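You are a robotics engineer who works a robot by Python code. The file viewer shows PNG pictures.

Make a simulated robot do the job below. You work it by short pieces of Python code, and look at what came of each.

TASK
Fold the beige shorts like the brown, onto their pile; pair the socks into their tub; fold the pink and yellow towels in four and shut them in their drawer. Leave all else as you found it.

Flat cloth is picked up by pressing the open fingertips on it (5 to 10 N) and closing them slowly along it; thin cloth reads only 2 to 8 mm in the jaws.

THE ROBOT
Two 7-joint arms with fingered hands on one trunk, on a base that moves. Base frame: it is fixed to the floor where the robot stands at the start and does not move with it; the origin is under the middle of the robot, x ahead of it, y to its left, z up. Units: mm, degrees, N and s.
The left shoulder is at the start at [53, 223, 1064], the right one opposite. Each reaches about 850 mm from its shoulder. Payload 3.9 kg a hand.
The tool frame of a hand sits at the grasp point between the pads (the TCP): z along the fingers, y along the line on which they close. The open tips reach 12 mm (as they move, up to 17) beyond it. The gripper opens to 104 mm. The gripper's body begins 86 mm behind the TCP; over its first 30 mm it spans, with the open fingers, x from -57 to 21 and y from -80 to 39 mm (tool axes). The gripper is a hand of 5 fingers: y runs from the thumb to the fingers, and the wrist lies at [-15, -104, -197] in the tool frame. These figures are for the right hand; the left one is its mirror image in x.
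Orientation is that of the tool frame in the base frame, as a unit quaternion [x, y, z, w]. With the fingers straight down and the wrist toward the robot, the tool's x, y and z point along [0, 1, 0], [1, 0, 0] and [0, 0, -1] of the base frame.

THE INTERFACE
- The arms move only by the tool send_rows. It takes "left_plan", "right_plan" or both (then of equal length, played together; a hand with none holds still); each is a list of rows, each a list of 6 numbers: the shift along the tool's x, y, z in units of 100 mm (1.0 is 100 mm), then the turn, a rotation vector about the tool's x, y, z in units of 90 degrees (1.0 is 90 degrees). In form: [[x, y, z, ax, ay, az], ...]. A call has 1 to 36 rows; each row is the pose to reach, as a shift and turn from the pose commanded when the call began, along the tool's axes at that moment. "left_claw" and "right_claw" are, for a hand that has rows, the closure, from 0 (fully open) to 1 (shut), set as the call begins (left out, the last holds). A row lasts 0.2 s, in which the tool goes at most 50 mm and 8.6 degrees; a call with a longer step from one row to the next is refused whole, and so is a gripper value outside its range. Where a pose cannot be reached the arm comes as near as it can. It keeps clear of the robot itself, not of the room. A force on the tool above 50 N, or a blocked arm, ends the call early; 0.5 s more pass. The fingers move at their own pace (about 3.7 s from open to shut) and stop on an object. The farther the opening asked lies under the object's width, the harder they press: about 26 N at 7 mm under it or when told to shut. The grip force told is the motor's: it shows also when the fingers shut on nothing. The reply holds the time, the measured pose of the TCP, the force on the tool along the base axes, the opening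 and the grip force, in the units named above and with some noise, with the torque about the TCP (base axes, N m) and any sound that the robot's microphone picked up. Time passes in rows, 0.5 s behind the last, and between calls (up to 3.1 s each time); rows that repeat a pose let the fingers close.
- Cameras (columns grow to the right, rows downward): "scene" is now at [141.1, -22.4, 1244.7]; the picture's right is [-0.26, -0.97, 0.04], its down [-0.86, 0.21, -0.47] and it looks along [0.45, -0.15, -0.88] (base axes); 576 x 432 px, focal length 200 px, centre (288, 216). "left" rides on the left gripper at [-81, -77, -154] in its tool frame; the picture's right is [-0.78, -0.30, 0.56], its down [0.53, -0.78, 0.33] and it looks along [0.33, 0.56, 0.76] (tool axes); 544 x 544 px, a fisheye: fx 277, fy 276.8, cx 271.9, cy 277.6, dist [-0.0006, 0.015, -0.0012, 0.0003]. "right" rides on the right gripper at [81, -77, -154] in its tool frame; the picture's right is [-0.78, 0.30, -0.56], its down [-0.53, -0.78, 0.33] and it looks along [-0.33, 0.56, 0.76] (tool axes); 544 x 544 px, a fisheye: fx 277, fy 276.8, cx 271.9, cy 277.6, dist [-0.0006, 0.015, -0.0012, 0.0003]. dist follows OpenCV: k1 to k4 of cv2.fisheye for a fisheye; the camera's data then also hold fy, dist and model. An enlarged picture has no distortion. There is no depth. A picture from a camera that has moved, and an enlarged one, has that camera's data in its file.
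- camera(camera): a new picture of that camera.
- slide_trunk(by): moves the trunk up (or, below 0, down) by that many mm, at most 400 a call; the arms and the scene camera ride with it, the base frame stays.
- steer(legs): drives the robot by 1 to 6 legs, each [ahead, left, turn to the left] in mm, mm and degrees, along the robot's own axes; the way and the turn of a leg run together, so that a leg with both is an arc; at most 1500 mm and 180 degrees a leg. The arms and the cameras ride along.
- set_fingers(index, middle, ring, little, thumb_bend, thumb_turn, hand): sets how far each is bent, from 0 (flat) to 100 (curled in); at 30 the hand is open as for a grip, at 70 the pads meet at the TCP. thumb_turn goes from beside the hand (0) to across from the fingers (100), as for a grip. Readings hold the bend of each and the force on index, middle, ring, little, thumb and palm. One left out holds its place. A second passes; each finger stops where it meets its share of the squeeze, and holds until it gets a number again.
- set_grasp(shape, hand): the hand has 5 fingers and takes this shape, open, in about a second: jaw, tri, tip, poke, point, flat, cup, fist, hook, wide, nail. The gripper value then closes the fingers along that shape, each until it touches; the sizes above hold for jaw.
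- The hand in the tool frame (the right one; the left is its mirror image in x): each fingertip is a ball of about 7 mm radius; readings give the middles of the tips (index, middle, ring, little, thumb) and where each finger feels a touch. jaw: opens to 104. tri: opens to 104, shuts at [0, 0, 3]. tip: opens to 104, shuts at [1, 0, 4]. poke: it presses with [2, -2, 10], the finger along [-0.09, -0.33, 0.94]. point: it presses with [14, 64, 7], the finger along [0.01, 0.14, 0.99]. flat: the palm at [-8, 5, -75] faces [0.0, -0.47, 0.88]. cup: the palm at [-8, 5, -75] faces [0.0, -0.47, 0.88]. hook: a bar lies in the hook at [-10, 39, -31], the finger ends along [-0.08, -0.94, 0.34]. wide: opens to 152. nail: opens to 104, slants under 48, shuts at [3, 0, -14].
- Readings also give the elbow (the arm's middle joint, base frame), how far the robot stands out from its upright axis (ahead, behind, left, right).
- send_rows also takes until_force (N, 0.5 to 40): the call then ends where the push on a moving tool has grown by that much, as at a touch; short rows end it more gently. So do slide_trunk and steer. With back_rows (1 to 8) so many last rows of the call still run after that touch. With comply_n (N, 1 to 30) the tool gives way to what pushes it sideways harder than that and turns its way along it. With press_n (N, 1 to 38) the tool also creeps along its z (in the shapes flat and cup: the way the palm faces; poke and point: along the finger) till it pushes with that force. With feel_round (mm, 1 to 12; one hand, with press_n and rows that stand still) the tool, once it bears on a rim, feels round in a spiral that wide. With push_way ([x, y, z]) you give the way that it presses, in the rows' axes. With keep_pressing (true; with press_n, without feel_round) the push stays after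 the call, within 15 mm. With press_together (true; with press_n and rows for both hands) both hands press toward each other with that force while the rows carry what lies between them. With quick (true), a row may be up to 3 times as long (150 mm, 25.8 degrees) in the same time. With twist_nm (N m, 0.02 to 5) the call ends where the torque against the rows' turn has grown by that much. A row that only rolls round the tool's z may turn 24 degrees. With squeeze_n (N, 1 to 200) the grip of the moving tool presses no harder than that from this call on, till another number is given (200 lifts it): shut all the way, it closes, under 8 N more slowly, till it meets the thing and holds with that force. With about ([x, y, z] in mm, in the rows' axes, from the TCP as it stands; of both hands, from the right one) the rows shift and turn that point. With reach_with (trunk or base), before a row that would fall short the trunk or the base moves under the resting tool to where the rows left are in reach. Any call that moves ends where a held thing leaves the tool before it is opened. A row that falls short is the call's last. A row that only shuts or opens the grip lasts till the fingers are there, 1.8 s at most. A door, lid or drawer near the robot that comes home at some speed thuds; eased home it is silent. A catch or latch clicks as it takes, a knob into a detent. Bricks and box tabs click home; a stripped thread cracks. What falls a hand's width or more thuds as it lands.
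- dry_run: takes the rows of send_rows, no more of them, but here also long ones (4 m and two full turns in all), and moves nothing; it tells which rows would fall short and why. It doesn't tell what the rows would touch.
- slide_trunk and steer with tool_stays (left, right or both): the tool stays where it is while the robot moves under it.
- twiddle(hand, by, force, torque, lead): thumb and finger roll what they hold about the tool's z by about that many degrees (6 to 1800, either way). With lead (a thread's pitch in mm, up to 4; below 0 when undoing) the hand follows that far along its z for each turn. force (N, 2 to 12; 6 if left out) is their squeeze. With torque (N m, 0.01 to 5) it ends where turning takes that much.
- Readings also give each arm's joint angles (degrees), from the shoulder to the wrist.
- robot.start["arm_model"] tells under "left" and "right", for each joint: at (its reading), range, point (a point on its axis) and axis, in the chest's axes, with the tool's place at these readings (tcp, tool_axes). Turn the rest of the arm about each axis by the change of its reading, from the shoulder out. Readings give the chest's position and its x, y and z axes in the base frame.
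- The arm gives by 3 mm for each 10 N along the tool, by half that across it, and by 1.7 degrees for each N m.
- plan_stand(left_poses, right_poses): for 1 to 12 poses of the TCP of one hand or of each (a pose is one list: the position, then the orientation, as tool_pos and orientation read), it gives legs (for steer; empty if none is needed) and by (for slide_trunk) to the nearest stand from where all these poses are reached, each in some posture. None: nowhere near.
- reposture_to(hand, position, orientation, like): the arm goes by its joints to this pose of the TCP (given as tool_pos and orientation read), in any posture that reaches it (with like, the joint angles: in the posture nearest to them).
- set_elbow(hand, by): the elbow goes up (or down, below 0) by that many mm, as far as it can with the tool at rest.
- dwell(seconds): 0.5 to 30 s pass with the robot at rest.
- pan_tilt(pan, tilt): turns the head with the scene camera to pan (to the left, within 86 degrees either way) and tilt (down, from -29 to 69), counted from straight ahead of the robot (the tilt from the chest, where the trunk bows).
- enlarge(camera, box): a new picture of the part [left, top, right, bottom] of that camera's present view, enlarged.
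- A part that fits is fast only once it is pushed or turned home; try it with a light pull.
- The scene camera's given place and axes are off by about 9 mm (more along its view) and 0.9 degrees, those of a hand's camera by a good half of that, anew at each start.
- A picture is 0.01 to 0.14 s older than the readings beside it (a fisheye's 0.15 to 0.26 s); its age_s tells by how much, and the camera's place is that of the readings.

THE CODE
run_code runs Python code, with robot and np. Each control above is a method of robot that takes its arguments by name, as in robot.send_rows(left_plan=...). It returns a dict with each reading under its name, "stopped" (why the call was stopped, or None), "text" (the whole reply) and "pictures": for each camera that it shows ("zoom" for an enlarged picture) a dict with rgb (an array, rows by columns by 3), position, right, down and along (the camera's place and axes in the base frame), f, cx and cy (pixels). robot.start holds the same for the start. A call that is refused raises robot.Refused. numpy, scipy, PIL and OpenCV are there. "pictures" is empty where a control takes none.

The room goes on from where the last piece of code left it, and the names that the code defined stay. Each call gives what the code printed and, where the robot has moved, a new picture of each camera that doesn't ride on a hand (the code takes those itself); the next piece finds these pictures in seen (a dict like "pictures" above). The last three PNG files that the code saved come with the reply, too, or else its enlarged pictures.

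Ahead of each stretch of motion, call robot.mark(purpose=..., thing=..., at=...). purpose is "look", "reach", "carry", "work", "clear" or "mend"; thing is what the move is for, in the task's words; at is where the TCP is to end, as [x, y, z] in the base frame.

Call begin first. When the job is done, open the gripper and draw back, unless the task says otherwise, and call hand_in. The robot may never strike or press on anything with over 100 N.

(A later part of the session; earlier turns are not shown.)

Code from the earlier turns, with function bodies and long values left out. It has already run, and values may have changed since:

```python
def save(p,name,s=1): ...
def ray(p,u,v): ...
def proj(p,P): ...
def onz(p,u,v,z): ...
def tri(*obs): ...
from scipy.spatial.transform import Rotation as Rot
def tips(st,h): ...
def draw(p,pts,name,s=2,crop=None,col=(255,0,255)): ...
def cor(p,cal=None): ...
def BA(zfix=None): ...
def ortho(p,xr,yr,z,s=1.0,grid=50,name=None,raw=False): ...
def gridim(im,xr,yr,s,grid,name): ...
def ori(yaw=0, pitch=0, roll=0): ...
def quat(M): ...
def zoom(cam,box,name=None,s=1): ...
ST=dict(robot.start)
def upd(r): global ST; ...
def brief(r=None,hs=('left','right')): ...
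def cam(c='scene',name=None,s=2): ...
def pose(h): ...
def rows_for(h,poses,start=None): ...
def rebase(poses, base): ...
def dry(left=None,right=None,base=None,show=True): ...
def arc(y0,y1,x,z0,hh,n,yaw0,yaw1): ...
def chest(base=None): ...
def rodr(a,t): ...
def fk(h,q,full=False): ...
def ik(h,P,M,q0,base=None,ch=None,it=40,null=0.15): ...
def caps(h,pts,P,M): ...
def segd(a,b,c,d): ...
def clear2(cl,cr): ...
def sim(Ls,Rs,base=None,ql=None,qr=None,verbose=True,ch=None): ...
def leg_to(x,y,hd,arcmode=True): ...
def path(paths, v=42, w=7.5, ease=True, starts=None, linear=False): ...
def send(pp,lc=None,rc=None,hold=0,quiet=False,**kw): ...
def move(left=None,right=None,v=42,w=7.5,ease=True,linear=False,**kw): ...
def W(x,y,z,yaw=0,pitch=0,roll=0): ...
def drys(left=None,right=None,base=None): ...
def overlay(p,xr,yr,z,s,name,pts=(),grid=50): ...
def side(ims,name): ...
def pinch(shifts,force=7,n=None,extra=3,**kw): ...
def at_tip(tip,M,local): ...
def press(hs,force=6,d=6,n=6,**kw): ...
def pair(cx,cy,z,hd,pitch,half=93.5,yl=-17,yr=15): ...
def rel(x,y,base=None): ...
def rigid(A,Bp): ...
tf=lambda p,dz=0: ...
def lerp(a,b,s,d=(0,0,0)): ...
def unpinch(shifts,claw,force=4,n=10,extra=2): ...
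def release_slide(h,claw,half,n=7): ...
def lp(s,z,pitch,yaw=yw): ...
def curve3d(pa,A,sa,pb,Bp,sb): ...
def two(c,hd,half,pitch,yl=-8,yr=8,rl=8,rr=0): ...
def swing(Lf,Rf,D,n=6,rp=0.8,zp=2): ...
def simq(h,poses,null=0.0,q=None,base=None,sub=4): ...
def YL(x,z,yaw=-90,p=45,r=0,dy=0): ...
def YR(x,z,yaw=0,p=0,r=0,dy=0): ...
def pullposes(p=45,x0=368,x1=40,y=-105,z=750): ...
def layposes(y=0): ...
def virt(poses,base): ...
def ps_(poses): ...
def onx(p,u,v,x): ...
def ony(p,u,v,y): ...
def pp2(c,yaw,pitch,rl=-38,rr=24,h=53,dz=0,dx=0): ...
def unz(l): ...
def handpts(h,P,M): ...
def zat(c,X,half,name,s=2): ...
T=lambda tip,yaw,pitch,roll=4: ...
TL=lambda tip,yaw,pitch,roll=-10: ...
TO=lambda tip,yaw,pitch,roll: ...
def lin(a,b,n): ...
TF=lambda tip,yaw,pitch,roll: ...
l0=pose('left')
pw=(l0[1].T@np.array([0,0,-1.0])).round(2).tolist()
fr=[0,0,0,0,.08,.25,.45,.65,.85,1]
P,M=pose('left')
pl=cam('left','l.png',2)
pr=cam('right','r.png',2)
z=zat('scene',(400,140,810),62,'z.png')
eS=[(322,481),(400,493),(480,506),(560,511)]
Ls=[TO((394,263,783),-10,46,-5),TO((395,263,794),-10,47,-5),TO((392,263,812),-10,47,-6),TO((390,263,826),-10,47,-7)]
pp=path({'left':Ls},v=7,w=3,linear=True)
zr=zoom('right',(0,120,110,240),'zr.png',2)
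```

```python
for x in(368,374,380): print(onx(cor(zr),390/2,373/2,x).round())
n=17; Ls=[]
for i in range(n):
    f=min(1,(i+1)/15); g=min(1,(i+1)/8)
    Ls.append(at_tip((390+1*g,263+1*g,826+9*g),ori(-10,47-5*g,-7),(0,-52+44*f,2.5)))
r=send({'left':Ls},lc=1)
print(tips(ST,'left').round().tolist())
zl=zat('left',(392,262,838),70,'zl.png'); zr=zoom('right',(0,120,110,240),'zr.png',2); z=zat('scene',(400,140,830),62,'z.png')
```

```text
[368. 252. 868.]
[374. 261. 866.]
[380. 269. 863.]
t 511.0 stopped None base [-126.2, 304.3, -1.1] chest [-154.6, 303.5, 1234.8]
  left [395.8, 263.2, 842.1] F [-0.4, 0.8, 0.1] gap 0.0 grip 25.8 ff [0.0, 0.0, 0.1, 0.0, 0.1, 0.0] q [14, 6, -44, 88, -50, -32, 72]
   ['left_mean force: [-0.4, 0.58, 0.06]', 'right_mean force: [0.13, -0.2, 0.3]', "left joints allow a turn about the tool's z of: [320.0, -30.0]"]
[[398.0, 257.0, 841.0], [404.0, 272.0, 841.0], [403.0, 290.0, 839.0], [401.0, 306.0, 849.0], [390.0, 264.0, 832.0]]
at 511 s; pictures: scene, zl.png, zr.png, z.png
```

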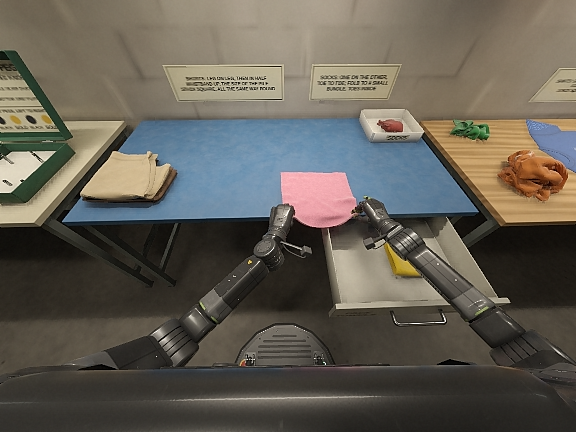

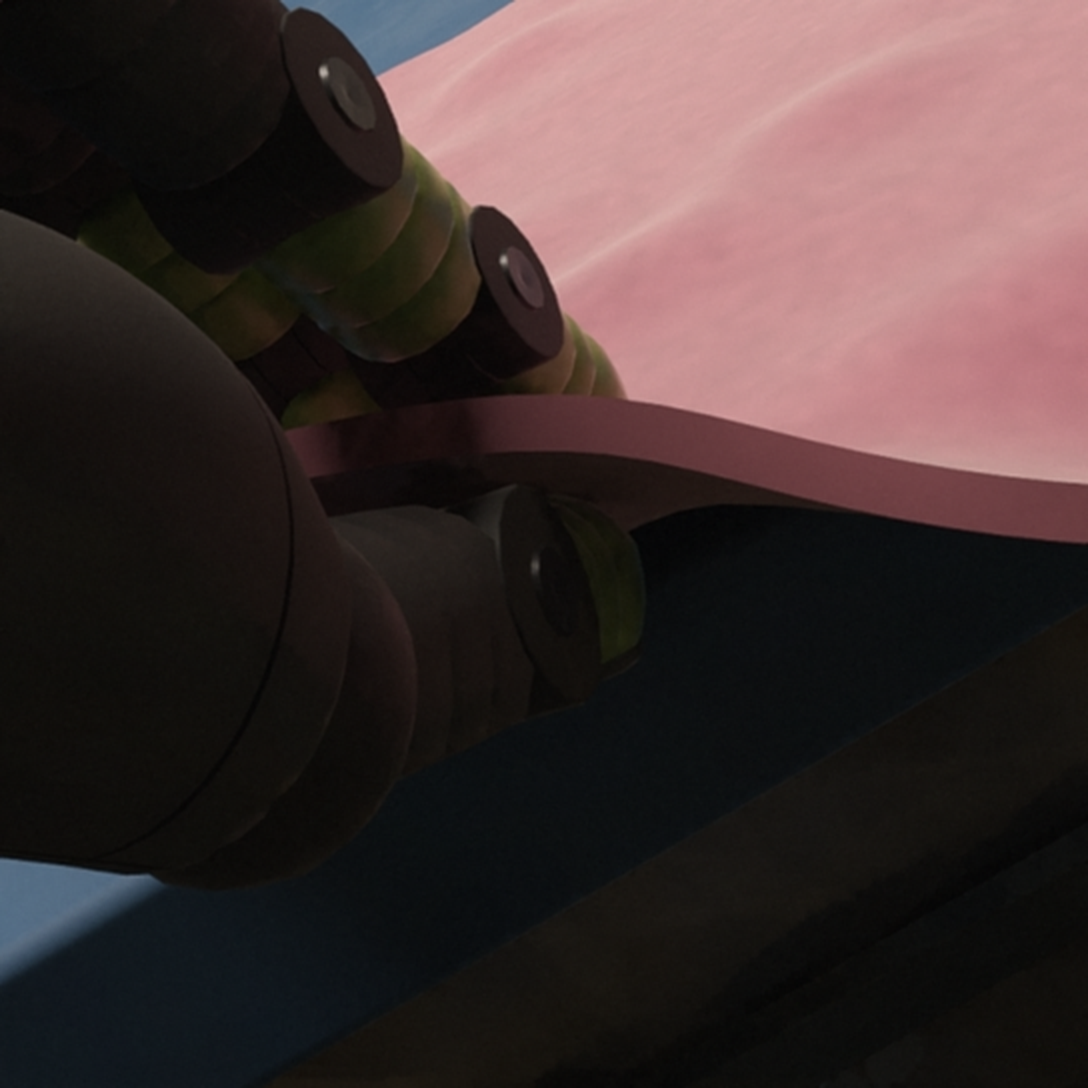

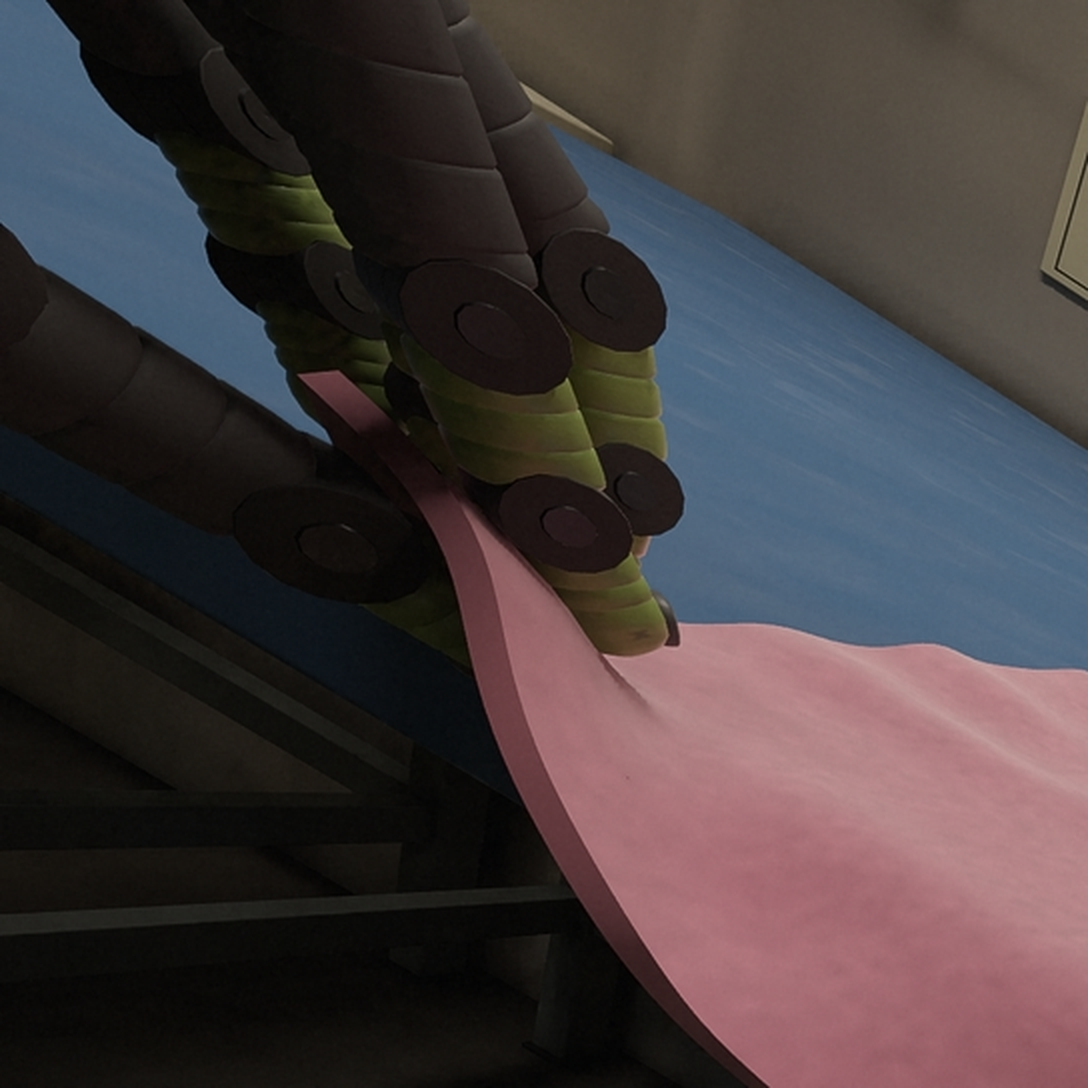

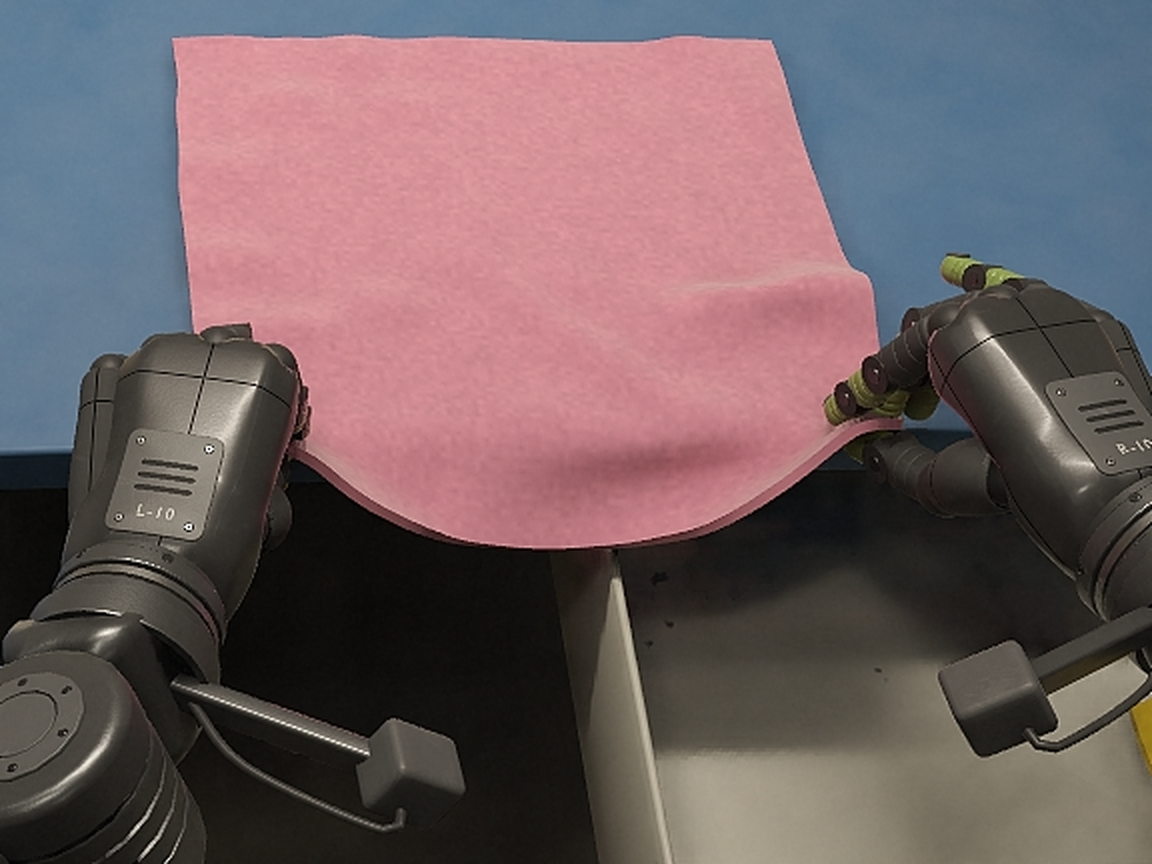

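```python
def F1(y,z,pitch,h=127,cx=526,rl=-10,rr=20,dx=0): return pp2((cx,y,z),-90,pitch,rl,rr,h,dx=dx)
def tob(p,B1,B0=None):
    # pose p as seen from base B1 -> same robot-frame pose at base B0
    B0=B0 or ST['robot x, y, heading']; Rz=Rot.from_euler('z',B0[2]-B1[2],degrees=True).as_matrix()
    return (Rz@(p[0]-np.array([B1[0],B1[1],0]))+np.array([B0[0],B0[1],0]),Rz@p[1])
for B in[(290,500,-70),(260,470,-65),(300,480,-75)]:
    yt=-100
    wp=[F1(yt+10,1130,22),F1(yt,1092,20),F1(yt+100,1060,18),F1(yt+190,985,12),F1(yt+140,940,0),F1(yt+50,850,-22)]
    Ls,Rs=unz(wp)
    l0,r0=tob(Ls[0],B),tob(Rs[0],B)
    pp=path({'left':[l0],'right':[r0]})
    ql,qr=ST['left_joint angles'],ST['right_joint angles']
    for a,b in zip(pp['left'],pp['right']):
        ql,e,_=ik('left',*a,ql,it=14,null=0.05); qr,e,_=ik('right',*b,qr,it=14,null=0.05)
    print(B,l0[0].round(),r0[0].round(),ql.round(),qr.round())
    print(sim(Ls,Rs,B,ql,qr))
```

```text
(290, 500, -70) [ 555.  431. 1130.] [ 463.  194. 1130.] [ 73.  31. -51.  74.  62. -53.  14.] [ 52.  13. -32. 106.   4. -91.  56.]
0 l e0 q[72, 31, -50, 74, 62, -53, 14] el[744, 358, 1158] r e0 q[57, 21, -42, 106, 11, -89, 66] el[79, 126, 1078]  clr 122
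1 l e0 q[70, 28, -50, 69, 61, -52, 11] el[733, 351, 1144] r e0 q[57, 24, -47, 103, 13, -84, 71] el[61, 126, 1079]  clr 122
2 l e0 q[60, 44, -50, 95, 59, -54, 23] el[782, 437, 1121] r e0 q[49, 23, -51, 120, 6, -97, 78] el[58, 149, 1043]  clr 122
3 l e0 q[47, 56, -49, 109, 57, -51, 29] el[801, 515, 1109] r e0 q[29, 15, -49, 128, -9, -101, 74] el[73, 235, 960]  clr 122
4 l e0 q[55, 42, -55, 89, 62, -60, 21] el[772, 438, 1099] r e0 q[35, 20, -46, 115, 11, -93, 77] el[53, 204, 985]  clr 122
5 l e22 q[70, 6, -58, 20, 66, -67, -8] el[628, 283, 1129] r e0 q[49, 21, -52, 75, 42, -74, 69] el[69, 151, 1038]  clr 122
(np.float64(22.3), np.float64(13.9), np.float64(122.0))
(260, 470, -65) [ 550.  411. 1130.] [ 438.  183. 1130.] [ 75.  30. -54.  72.  68. -51.   9.] [ 48.  11. -30. 111.  -3. -97.  56.]
0 l e0 q[73, 29, -51, 72, 67, -53, 8] el[720, 361, 1160] r e0 q[52, 17, -37, 111, 3, -97, 64] el[96, 95, 1052]  clr 122
1 l e0 q[70, 27, -50, 68, 65, -52, 5] el[708, 352, 1144] r e0 q[51, 21, -41, 109, 5, -92, 69] el[72, 94, 1051]  clr 122
2 l e0 q[60, 43, -49, 93, 64, -53, 16] el[752, 443, 1119] r e0 q[41, 16, -44, 124, -5, -105, 71] el[88, 136, 1002]  clr 122
3 l e0 q[47, 55, -48, 107, 63, -50, 20] el[767, 525, 1106] r e0 q[17, 3, -43, 130, -25, -102, 61] el[107, 268, 925]  clr 122
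4 l e0 q[55, 41, -55, 87, 65, -60, 14] el[742, 443, 1097] r e0 q[24, 10, -37, 119, -3, -99, 69] el[81, 215, 944]  clr 122
5 l e24 q[70, 5, -58, 20, 67, -67, -11] el[608, 279, 1129] r e0 q[41, 21, -43, 84, 34, -80, 72] el[58, 129, 1008]  clr 122
(np.float64(24.2), np.float64(10.5), np.float64(122.0))
(300, 480, -75) [ 519.  485. 1130.] [ 449.  241. 1130.] [ 67.  40. -46.  86.  58. -56.  22.] [ 52.  10. -36. 107.   4. -91.  57.]
0 l e0 q[68, 41, -48, 86, 59, -56, 22] el[778, 347, 1150] r e0 q[59, 18, -46, 107, 12, -89, 68] el[74, 121, 1084]  clr 122
1 l e0 q[66, 39, -49, 83, 58, -53, 21] el[770, 342, 1138] r e0 q[59, 22, -52, 104, 14, -84, 73] el[56, 122, 1085]  clr 122
2 l e0 q[55, 55, -48, 106, 57, -53, 31] el[813, 429, 1130] r e0 q[52, 21, -55, 121, 8, -97, 80] el[55, 144, 1049]  clr 122
3 l e0 q[40, 67, -46, 118, 53, -48, 38] el[829, 507, 1133] r e0 q[30, 14, -54, 129, -8, -101, 74] el[73, 232, 961]  clr 122
4 l e0 q[50, 52, -53, 100, 60, -59, 28] el[803, 429, 1105] r e0 q[36, 18, -50, 115, 11, -93, 78] el[52, 202, 985]  clr 122
5 l e0 q[64, 19, -56, 39, 65, -70, 2] el[681, 275, 1105] r e0 q[50, 18, -56, 76, 43, -74, 69] el[67, 149, 1039]  clr 122
(np.float64(0.0), np.float64(13.6), np.float64(122.0))
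at 511 s; pictures: none, as the robot has not moved
```

```python
B=(295,480,-73); yt=-80
wp=[F1(yt+5,1135,24),F1(yt,1092,22),F1(yt+100,1060,22),F1(yt+185,985,18),F1(yt+135,940,3),F1(yt+50,850,-14)]
Ls,Rs=unz(wp)
l0,r0=tob(Ls[0],B),tob(Rs[0],B); print(l0[0].round(),r0[0].round())
m1=pp2((420,160,915),-2,28,-10,12,h=124); m2=pp2((465,250,1050),-10,22,-10,17,h=126)
pp=path({'left':[m1[0],m2[0],l0],'right':[m1[1],m2[1],r0]},v=36,w=6)
simq('left',pp['left']); simq('right',pp['right'])
ql,qr=ST['left_joint angles'],ST['right_joint angles']
for a,b in zip(pp['left'],pp['right']):
    ql,e,_=ik('left',*a,ql,it=14,null=0.0); qr,e,_=ik('right',*b,qr,it=14,null=0.0)
print(sim(Ls,Rs,B,ql,qr)); drys(pp['left'],pp['right'])
```

```text
[ 513.  472. 1135.] [ 434.  231. 1135.]
l 0 [16, 7, -45, 90, -42, -37, 66] [-8, 550, 925]
l 0 [21, 8, -45, 94, -29, -47, 59] [17, 554, 934]
l 0 [26, 7, -44, 96, -19, -56, 53] [42, 552, 946]
l 0 [30, 9, -42, 98, -10, -60, 49] [63, 562, 960]
l 0 [34, 11, -40, 99, -2, -62, 45] [82, 575, 975]
l 0 [38, 14, -38, 99, 6, -64, 41] [100, 589, 992]
l 0 [42, 16, -36, 98, 14, -66, 37] [115, 602, 1010]
l 0 [46, 18, -34, 97, 21, -67, 33] [127, 616, 1029]
l 0 [49, 21, -32, 96, 28, -67, 29] [134, 631, 1045]
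l 0 [52, 24, -30, 94, 35, -67, 24] [138, 647, 1059]
l 0 [54, 27, -28, 92, 42, -67, 18] [140, 661, 1074]
l 0 [56, 29, -26, 90, 47, -67, 14] [141, 672, 1085]
l 0 [57, 30, -25, 89, 49, -67, 12] [141, 677, 1089]
r 0 [10, 45, -27, 96, 14, -14, 40] [-69, -146, 1003]
r 0 [12, 45, -26, 100, 15, -24, 42] [-59, -145, 1004]
r 0 [15, 44, -25, 104, 16, -35, 44] [-45, -140, 1005]
r 0 [19, 43, -25, 107, 18, -43, 45] [-28, -137, 1008]
r 0 [24, 41, -26, 108, 19, -50, 45] [-7, -129, 1009]
r 0 [28, 38, -27, 110, 19, -57, 46] [15, -117, 1011]
r 0 [33, 35, -28, 110, 19, -64, 48] [40, -102, 1014]
r 0 [38, 31, -29, 111, 18, -71, 49] [64, -84, 1019]
r 0 [41, 27, -30, 112, 15, -77, 52] [84, -64, 1023]
r 0 [45, 23, -32, 112, 11, -83, 54] [104, -42, 1028]
r 0 [48, 19, -35, 112, 7, -88, 57] [122, -17, 1036]
r 0 [51, 15, -37, 112, 4, -92, 59] [136, 6, 1044]
r 0 [52, 13, -38, 111, 3, -93, 60] [141, 15, 1047]
0 l e0 q[62, 37, -37, 89, 55, -60, 18] el[760, 356, 1119] r e0 q[57, 19, -45, 111, 8, -93, 68] el[76, 118, 1075]  clr 122
1 l e0 q[61, 38, -43, 87, 56, -54, 19] el[764, 363, 1117] r e0 q[55, 22, -49, 110, 9, -88, 72] el[59, 124, 1066]  clr 122
2 l e0 q[48, 55, -42, 109, 54, -50, 30] el[806, 460, 1112] r e0 q[42, 16, -50, 126, -5, -100, 71] el[77, 171, 1004]  clr 122
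3 l e0 q[31, 67, -40, 121, 48, -41, 37] el[819, 543, 1123] r e0 q[14, 5, -48, 132, -28, -94, 59] el[100, 314, 920]  clr 122
4 l e0 q[46, 52, -50, 102, 58, -57, 27] el[798, 455, 1097] r e0 q[24, 11, -41, 119, -2, -95, 67] el[81, 252, 944]  clr 122
5 l e0 q[58, 27, -56, 57, 63, -64, 8] el[714, 327, 1083] r e0 q[39, 18, -47, 88, 26, -77, 71] el[61, 180, 997]  clr 122
(np.float64(0.0), np.float64(12.4), np.float64(122.0))
every row is in reach
at 511 s; pictures: scene
```

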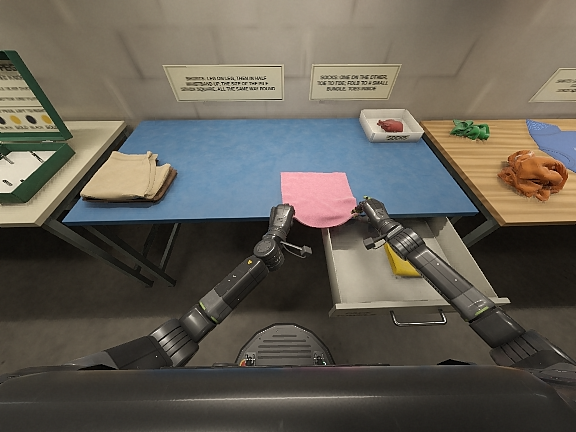

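```python
robot.mark(purpose='carry',thing='pink towel',at=[473,351,1135])
r=send(pp)
z=zoom('scene',(170,70,390,235),'z.png',2); pl=cam('left','l.png',2); pr=cam('right','r.png',2)
```

```text
t 515.0 stopped None base [-126.2, 304.3, -1.1] chest [-152.3, 306.2, 1234.1]
  left [512.1, 473.2, 1135.0] F [-0.2, 0.4, -0.1] gap 0.0 grip 26.1 ff [0.0, 0.1, 0.0, 0.0, 0.0, 0.0] q [57, 31, -27, 90, 51, -66, 13]
  right [432.1, 232.3, 1134.5] F [0.1, -0.2, -0.1] gap 0.0 grip 26.1 ff [0.0, 0.0, 0.1, 0.0, 0.0, 0.1] q [52, 13, -37, 112, 3, -94, 59]
   ["left joints allow a turn about the tool's z of: [90.0, -150.0]", "right joints allow a turn about the tool's z of: [50.0, -240.0]"]
at 516 s; pictures: scene, z.png, l.png, r.png
```

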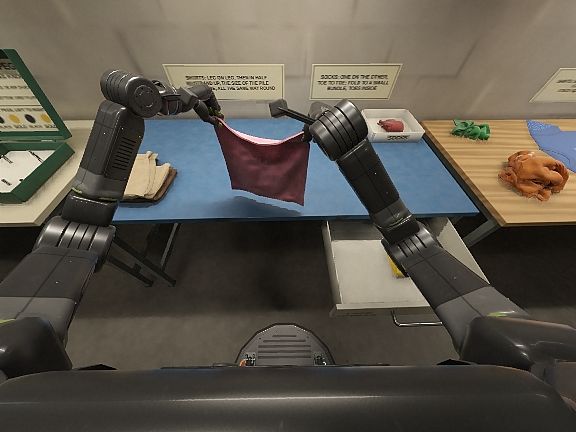

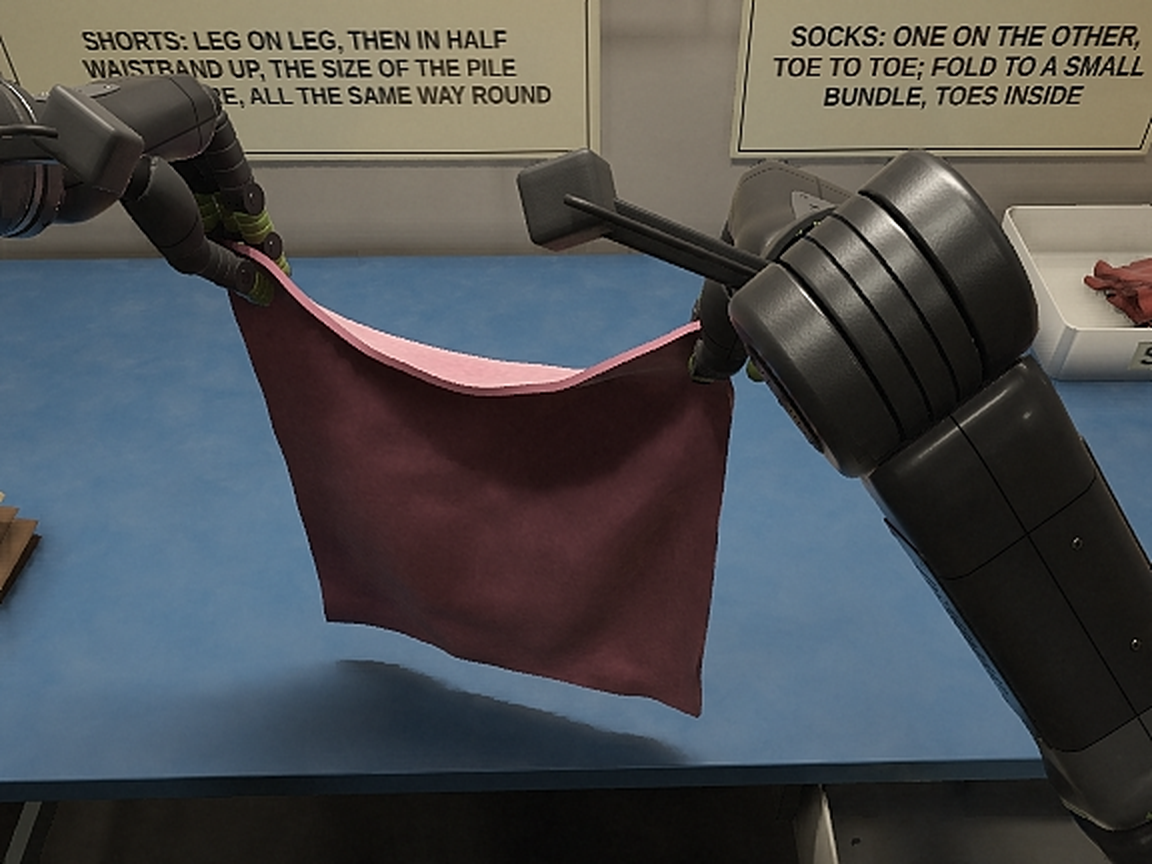

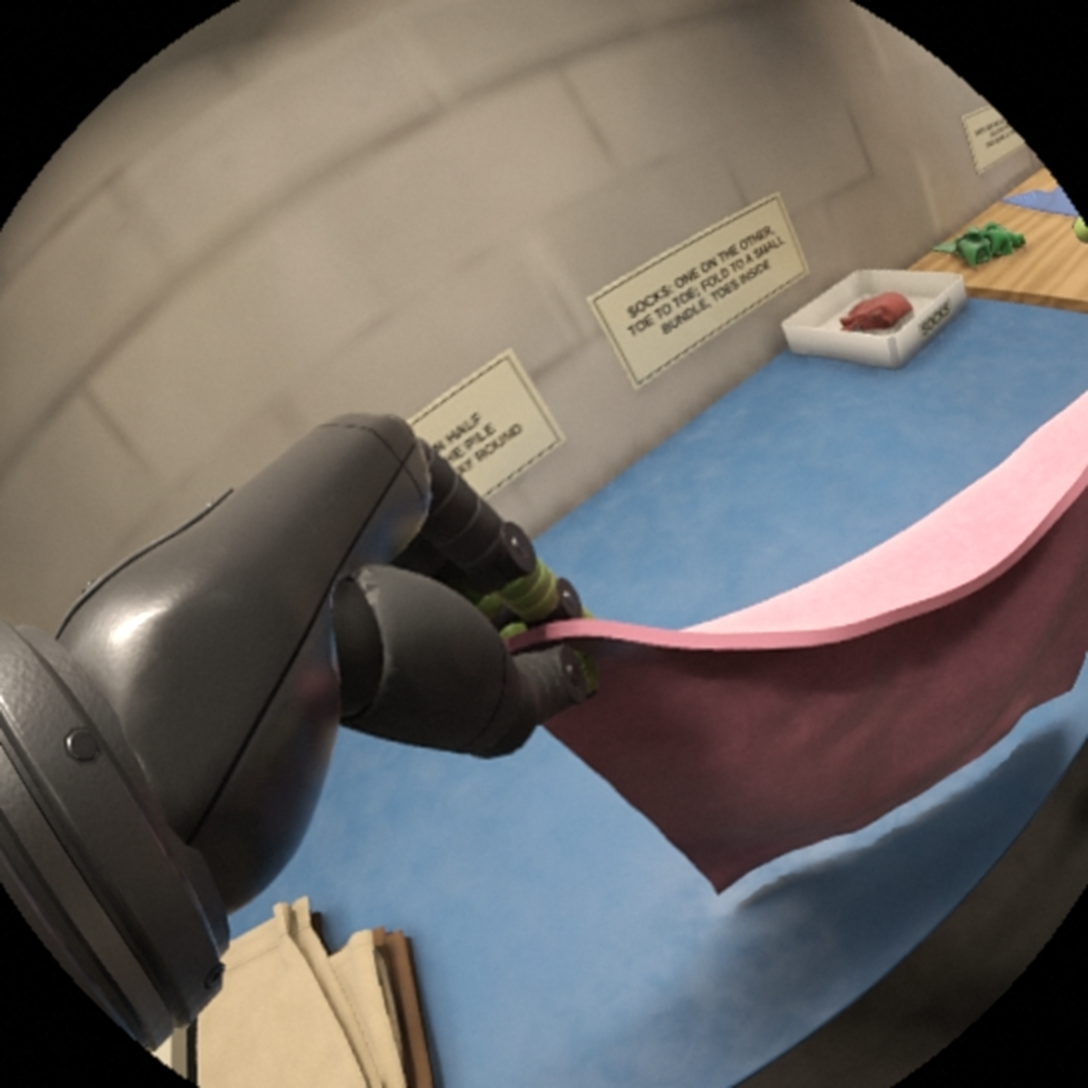

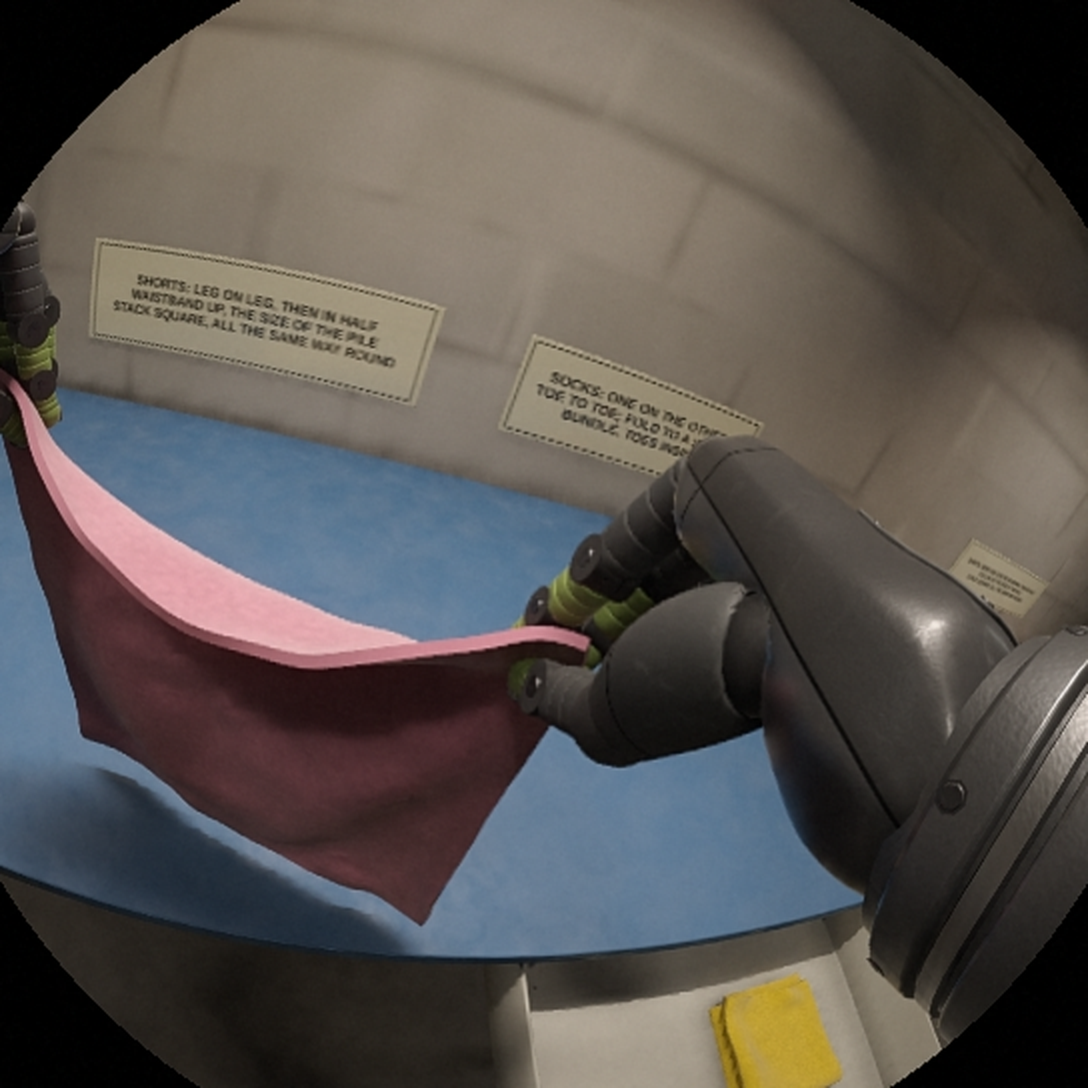

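```python
c=cor(z)
print(tri((c,327/2,620/2),(cor(pl),720/2,892/2),(cor(pr),81/2,735/2)),tri((c,699/2,717/2),(cor(pr),423/2,924/2)))
legs=[leg_to(*B)]; print(legs)
# where the arc runs
bx,by,bh=ST['robot x, y, heading']; a,l,t=legs[0]; x,y=bx,by
for k in range(20):
    hh=np.radians(bh+t*(k+.5)/20); x+=(np.cos(hh)*a-np.sin(hh)*l)/20; y+=(np.sin(hh)*a+np.cos(hh)*l)/20
    if k%4==3:
        hd=bh+t*(k+1)/20; print(round(x),round(y),round(hd),tob(pose('left'),(bx,by,bh),(x,y,hd))[0].round(),tob(pose('right'),(bx,by,bh),(x,y,hd))[0].round())
```

```text
(array([515.9, 496.1, 864.7]), [1.1, 4.5, 4.1]) (array([417.7, 220.9, 859.3]), [0.1, 0.1])
[[246.13795800081033, 421.097237225988, -71.9]]
-65 380 -15 [ 595.  385. 1135.] [ 457.  172. 1134.]
12 439 -30 [ 653.  280. 1135.] [ 467.  107. 1135.]
102 476 -44 [ 683.  163. 1135.] [ 460.   42. 1134.]
198 490 -59 [ 684.   43. 1135.] [ 437.  -19. 1134.]
295 480 -73 [ 654.  -74. 1135.] [ 400.  -73. 1134.]
at 516 s; pictures: none, as the robot has not moved
```

```python
robot.mark(purpose='carry',thing='pink towel',at=[526,-75,1135])
r=upd(robot.steer(legs=legs)); brief(r); print(r['left_elbow'],r['right_elbow'])
ps=cam('scene','s.png',2); pr=cam('right','r.png',2)
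```

```text
t 519.5 stopped None base [295.9, 488.2, -72.5] chest [290.1, 510.3, 1234.1]
  left [655.3, -68.5, 1136.2] F [-0.2, 0.9, -0.1] gap 0.0 grip 25.9 ff [0.0, 0.0, 0.0, 0.0, 0.0, 0.1] q [57, 31, -27, 90, 51, -66, 13]
  right [401.3, -67.6, 1135.2] F [0.1, -0.1, -0.1] gap 0.0 grip 25.9 ff [0.0, 0.1, 0.0, 0.1, 0.0, 0.0] q [52, 13, -37, 113, 3, -94, 59]
   ['cut short: leg 1']
[743.0, 350.0, 1094.0] [108.0, 141.0, 1044.0]
at 520 s; pictures: scene, s.png, r.png
```

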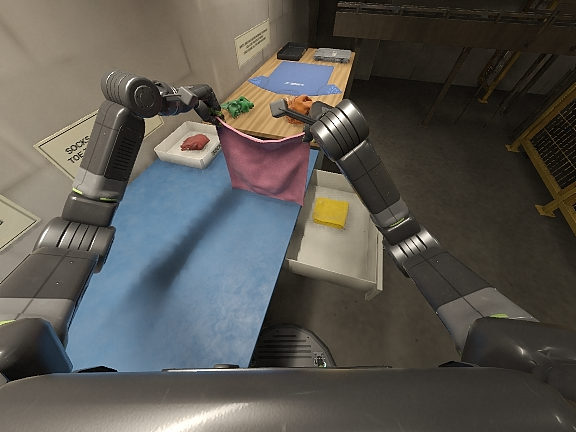

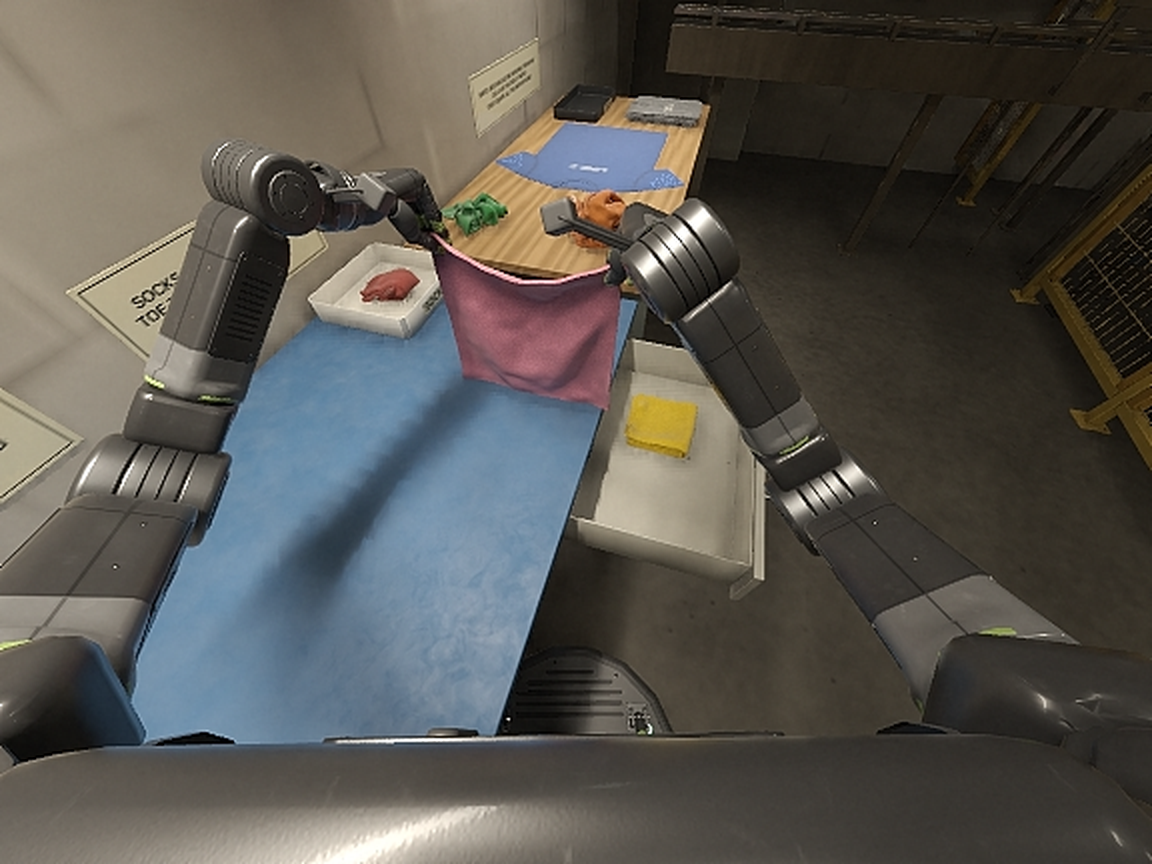

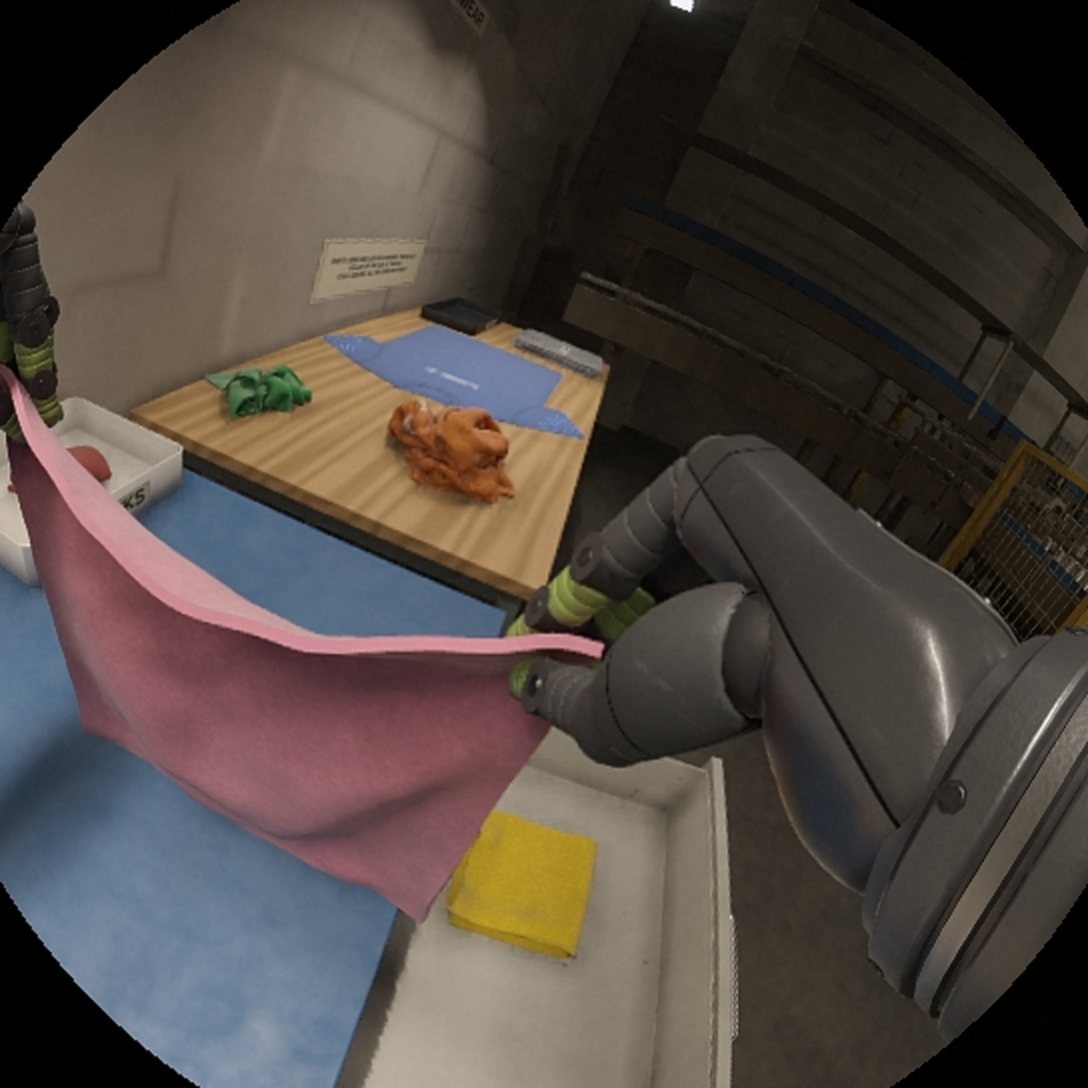

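```python
print('\n'.join(l for l in r['text'].split('\n') if not any(k in l for k in('finger','bend','orient','moment'))))
c=cor(ps)
print(tri((c,607/2,408/2),(cor(pr),421/2,922/2)))
print([onz(c,u/2,v/2,820).round().tolist() for u,v in[(637,300),(603,415),(550,560),(500,730)]])
print([onz(c,u/2,v/2,784).round().tolist() for u,v in[(764,578),(753,578)]])
```

```text
time: 519.5
left_tool_pos: [655.3, -68.5, 1136.2]
left_wrist_force: [-0.2, 0.9, -0.1]
left_grip_force: 25.9
left_shape: jaw
left_joint angles: [57.3, 31.4, -27.4, 90.0, 50.7, -65.8, 13.3]
left_elbow: [743.0, 350.0, 1094.0]
right_tool_pos: [401.3, -67.6, 1135.2]
right_wrist_force: [0.1, -0.1, -0.1]
right_grip_force: 25.9
right_shape: jaw
right_joint angles: [51.5, 12.7, -37.0, 112.6, 2.6, -94.2, 58.6]
right_elbow: [108.0, 141.0, 1044.0]
trunk travel left (down, up): [-348.0, 43.0]
robot x, y, heading: [295.9, 488.2, -72.5]
stands out: [670.0, 340.0, 460.0, 350.0]
chest position: [290.1, 510.3, 1234.1]
chest axes: [[0.295, -0.9554, -0.009], [0.9555, 0.295, -0.0001], [0.0028, -0.0086, 1.0]]
head pan, tilt: [-0.1, 51.9]
cut short: leg 1
(array([389.6, -54.4, 878.9]), [1.7, 1.7])
[[408.0, -479.0, 820.0], [399.0, -85.0, 820.0], [407.0, 219.0, 820.0], [399.0, 436.0, 820.0]]
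[[76.0, 138.0, 784.0], [93.0, 143.0, 784.0]]
at 520 s; pictures: none, as the robot has not moved
```

```python
robot.mark(purpose='work',thing='pink towel',at=[520,105,985])
k=dict(h=129.5,cx=520)
wp=[F1(-80,1108,23,**k),F1(-58,1088,22,**k),F1(25,1056,22,**k),F1(102,988,18,**k)]
Ls,Rs=unz(wp)
pp=path({'left':Ls,'right':Rs},v=26,w=6)
drys(pp['left'],pp['right'])
r=send(pp); print(r['left_elbow'],r['right_elbow'])
z=zat('scene',(520,20,850),85,'z.png'); pl=cam('left','l.png',2); pr=cam('right','r.png',2)
```

```text
every row is in reach
t 523.7 stopped None base [295.9, 488.2, -72.5] chest [291.0, 511.8, 1234.1]
  left [650.7, 100.9, 988.0] F [0.1, 0.7, -0.1] gap 0.0 grip 26.2 ff [0.0, 0.0, 0.0, 0.0, 0.1, 0.1] q [18, 51, -18, 120, 49, -57, 23]
  right [391.8, 101.2, 987.5] F [-0.2, -0.1, 0.1] gap 0.0 grip 26.0 ff [0.1, 0.1, 0.0, 0.0, 0.0, 0.0] q [25, 15, -55, 133, -19, -100, 72]
   ["left joints allow a turn about the tool's z of: [200.0, -70.0]", "right joints allow a turn about the tool's z of: [30.0, -360.0]"]
[778.0, 533.0, 1038.0] [65.0, 250.0, 947.0]
at 524 s; pictures: scene, z.png, l.png, r.png
```

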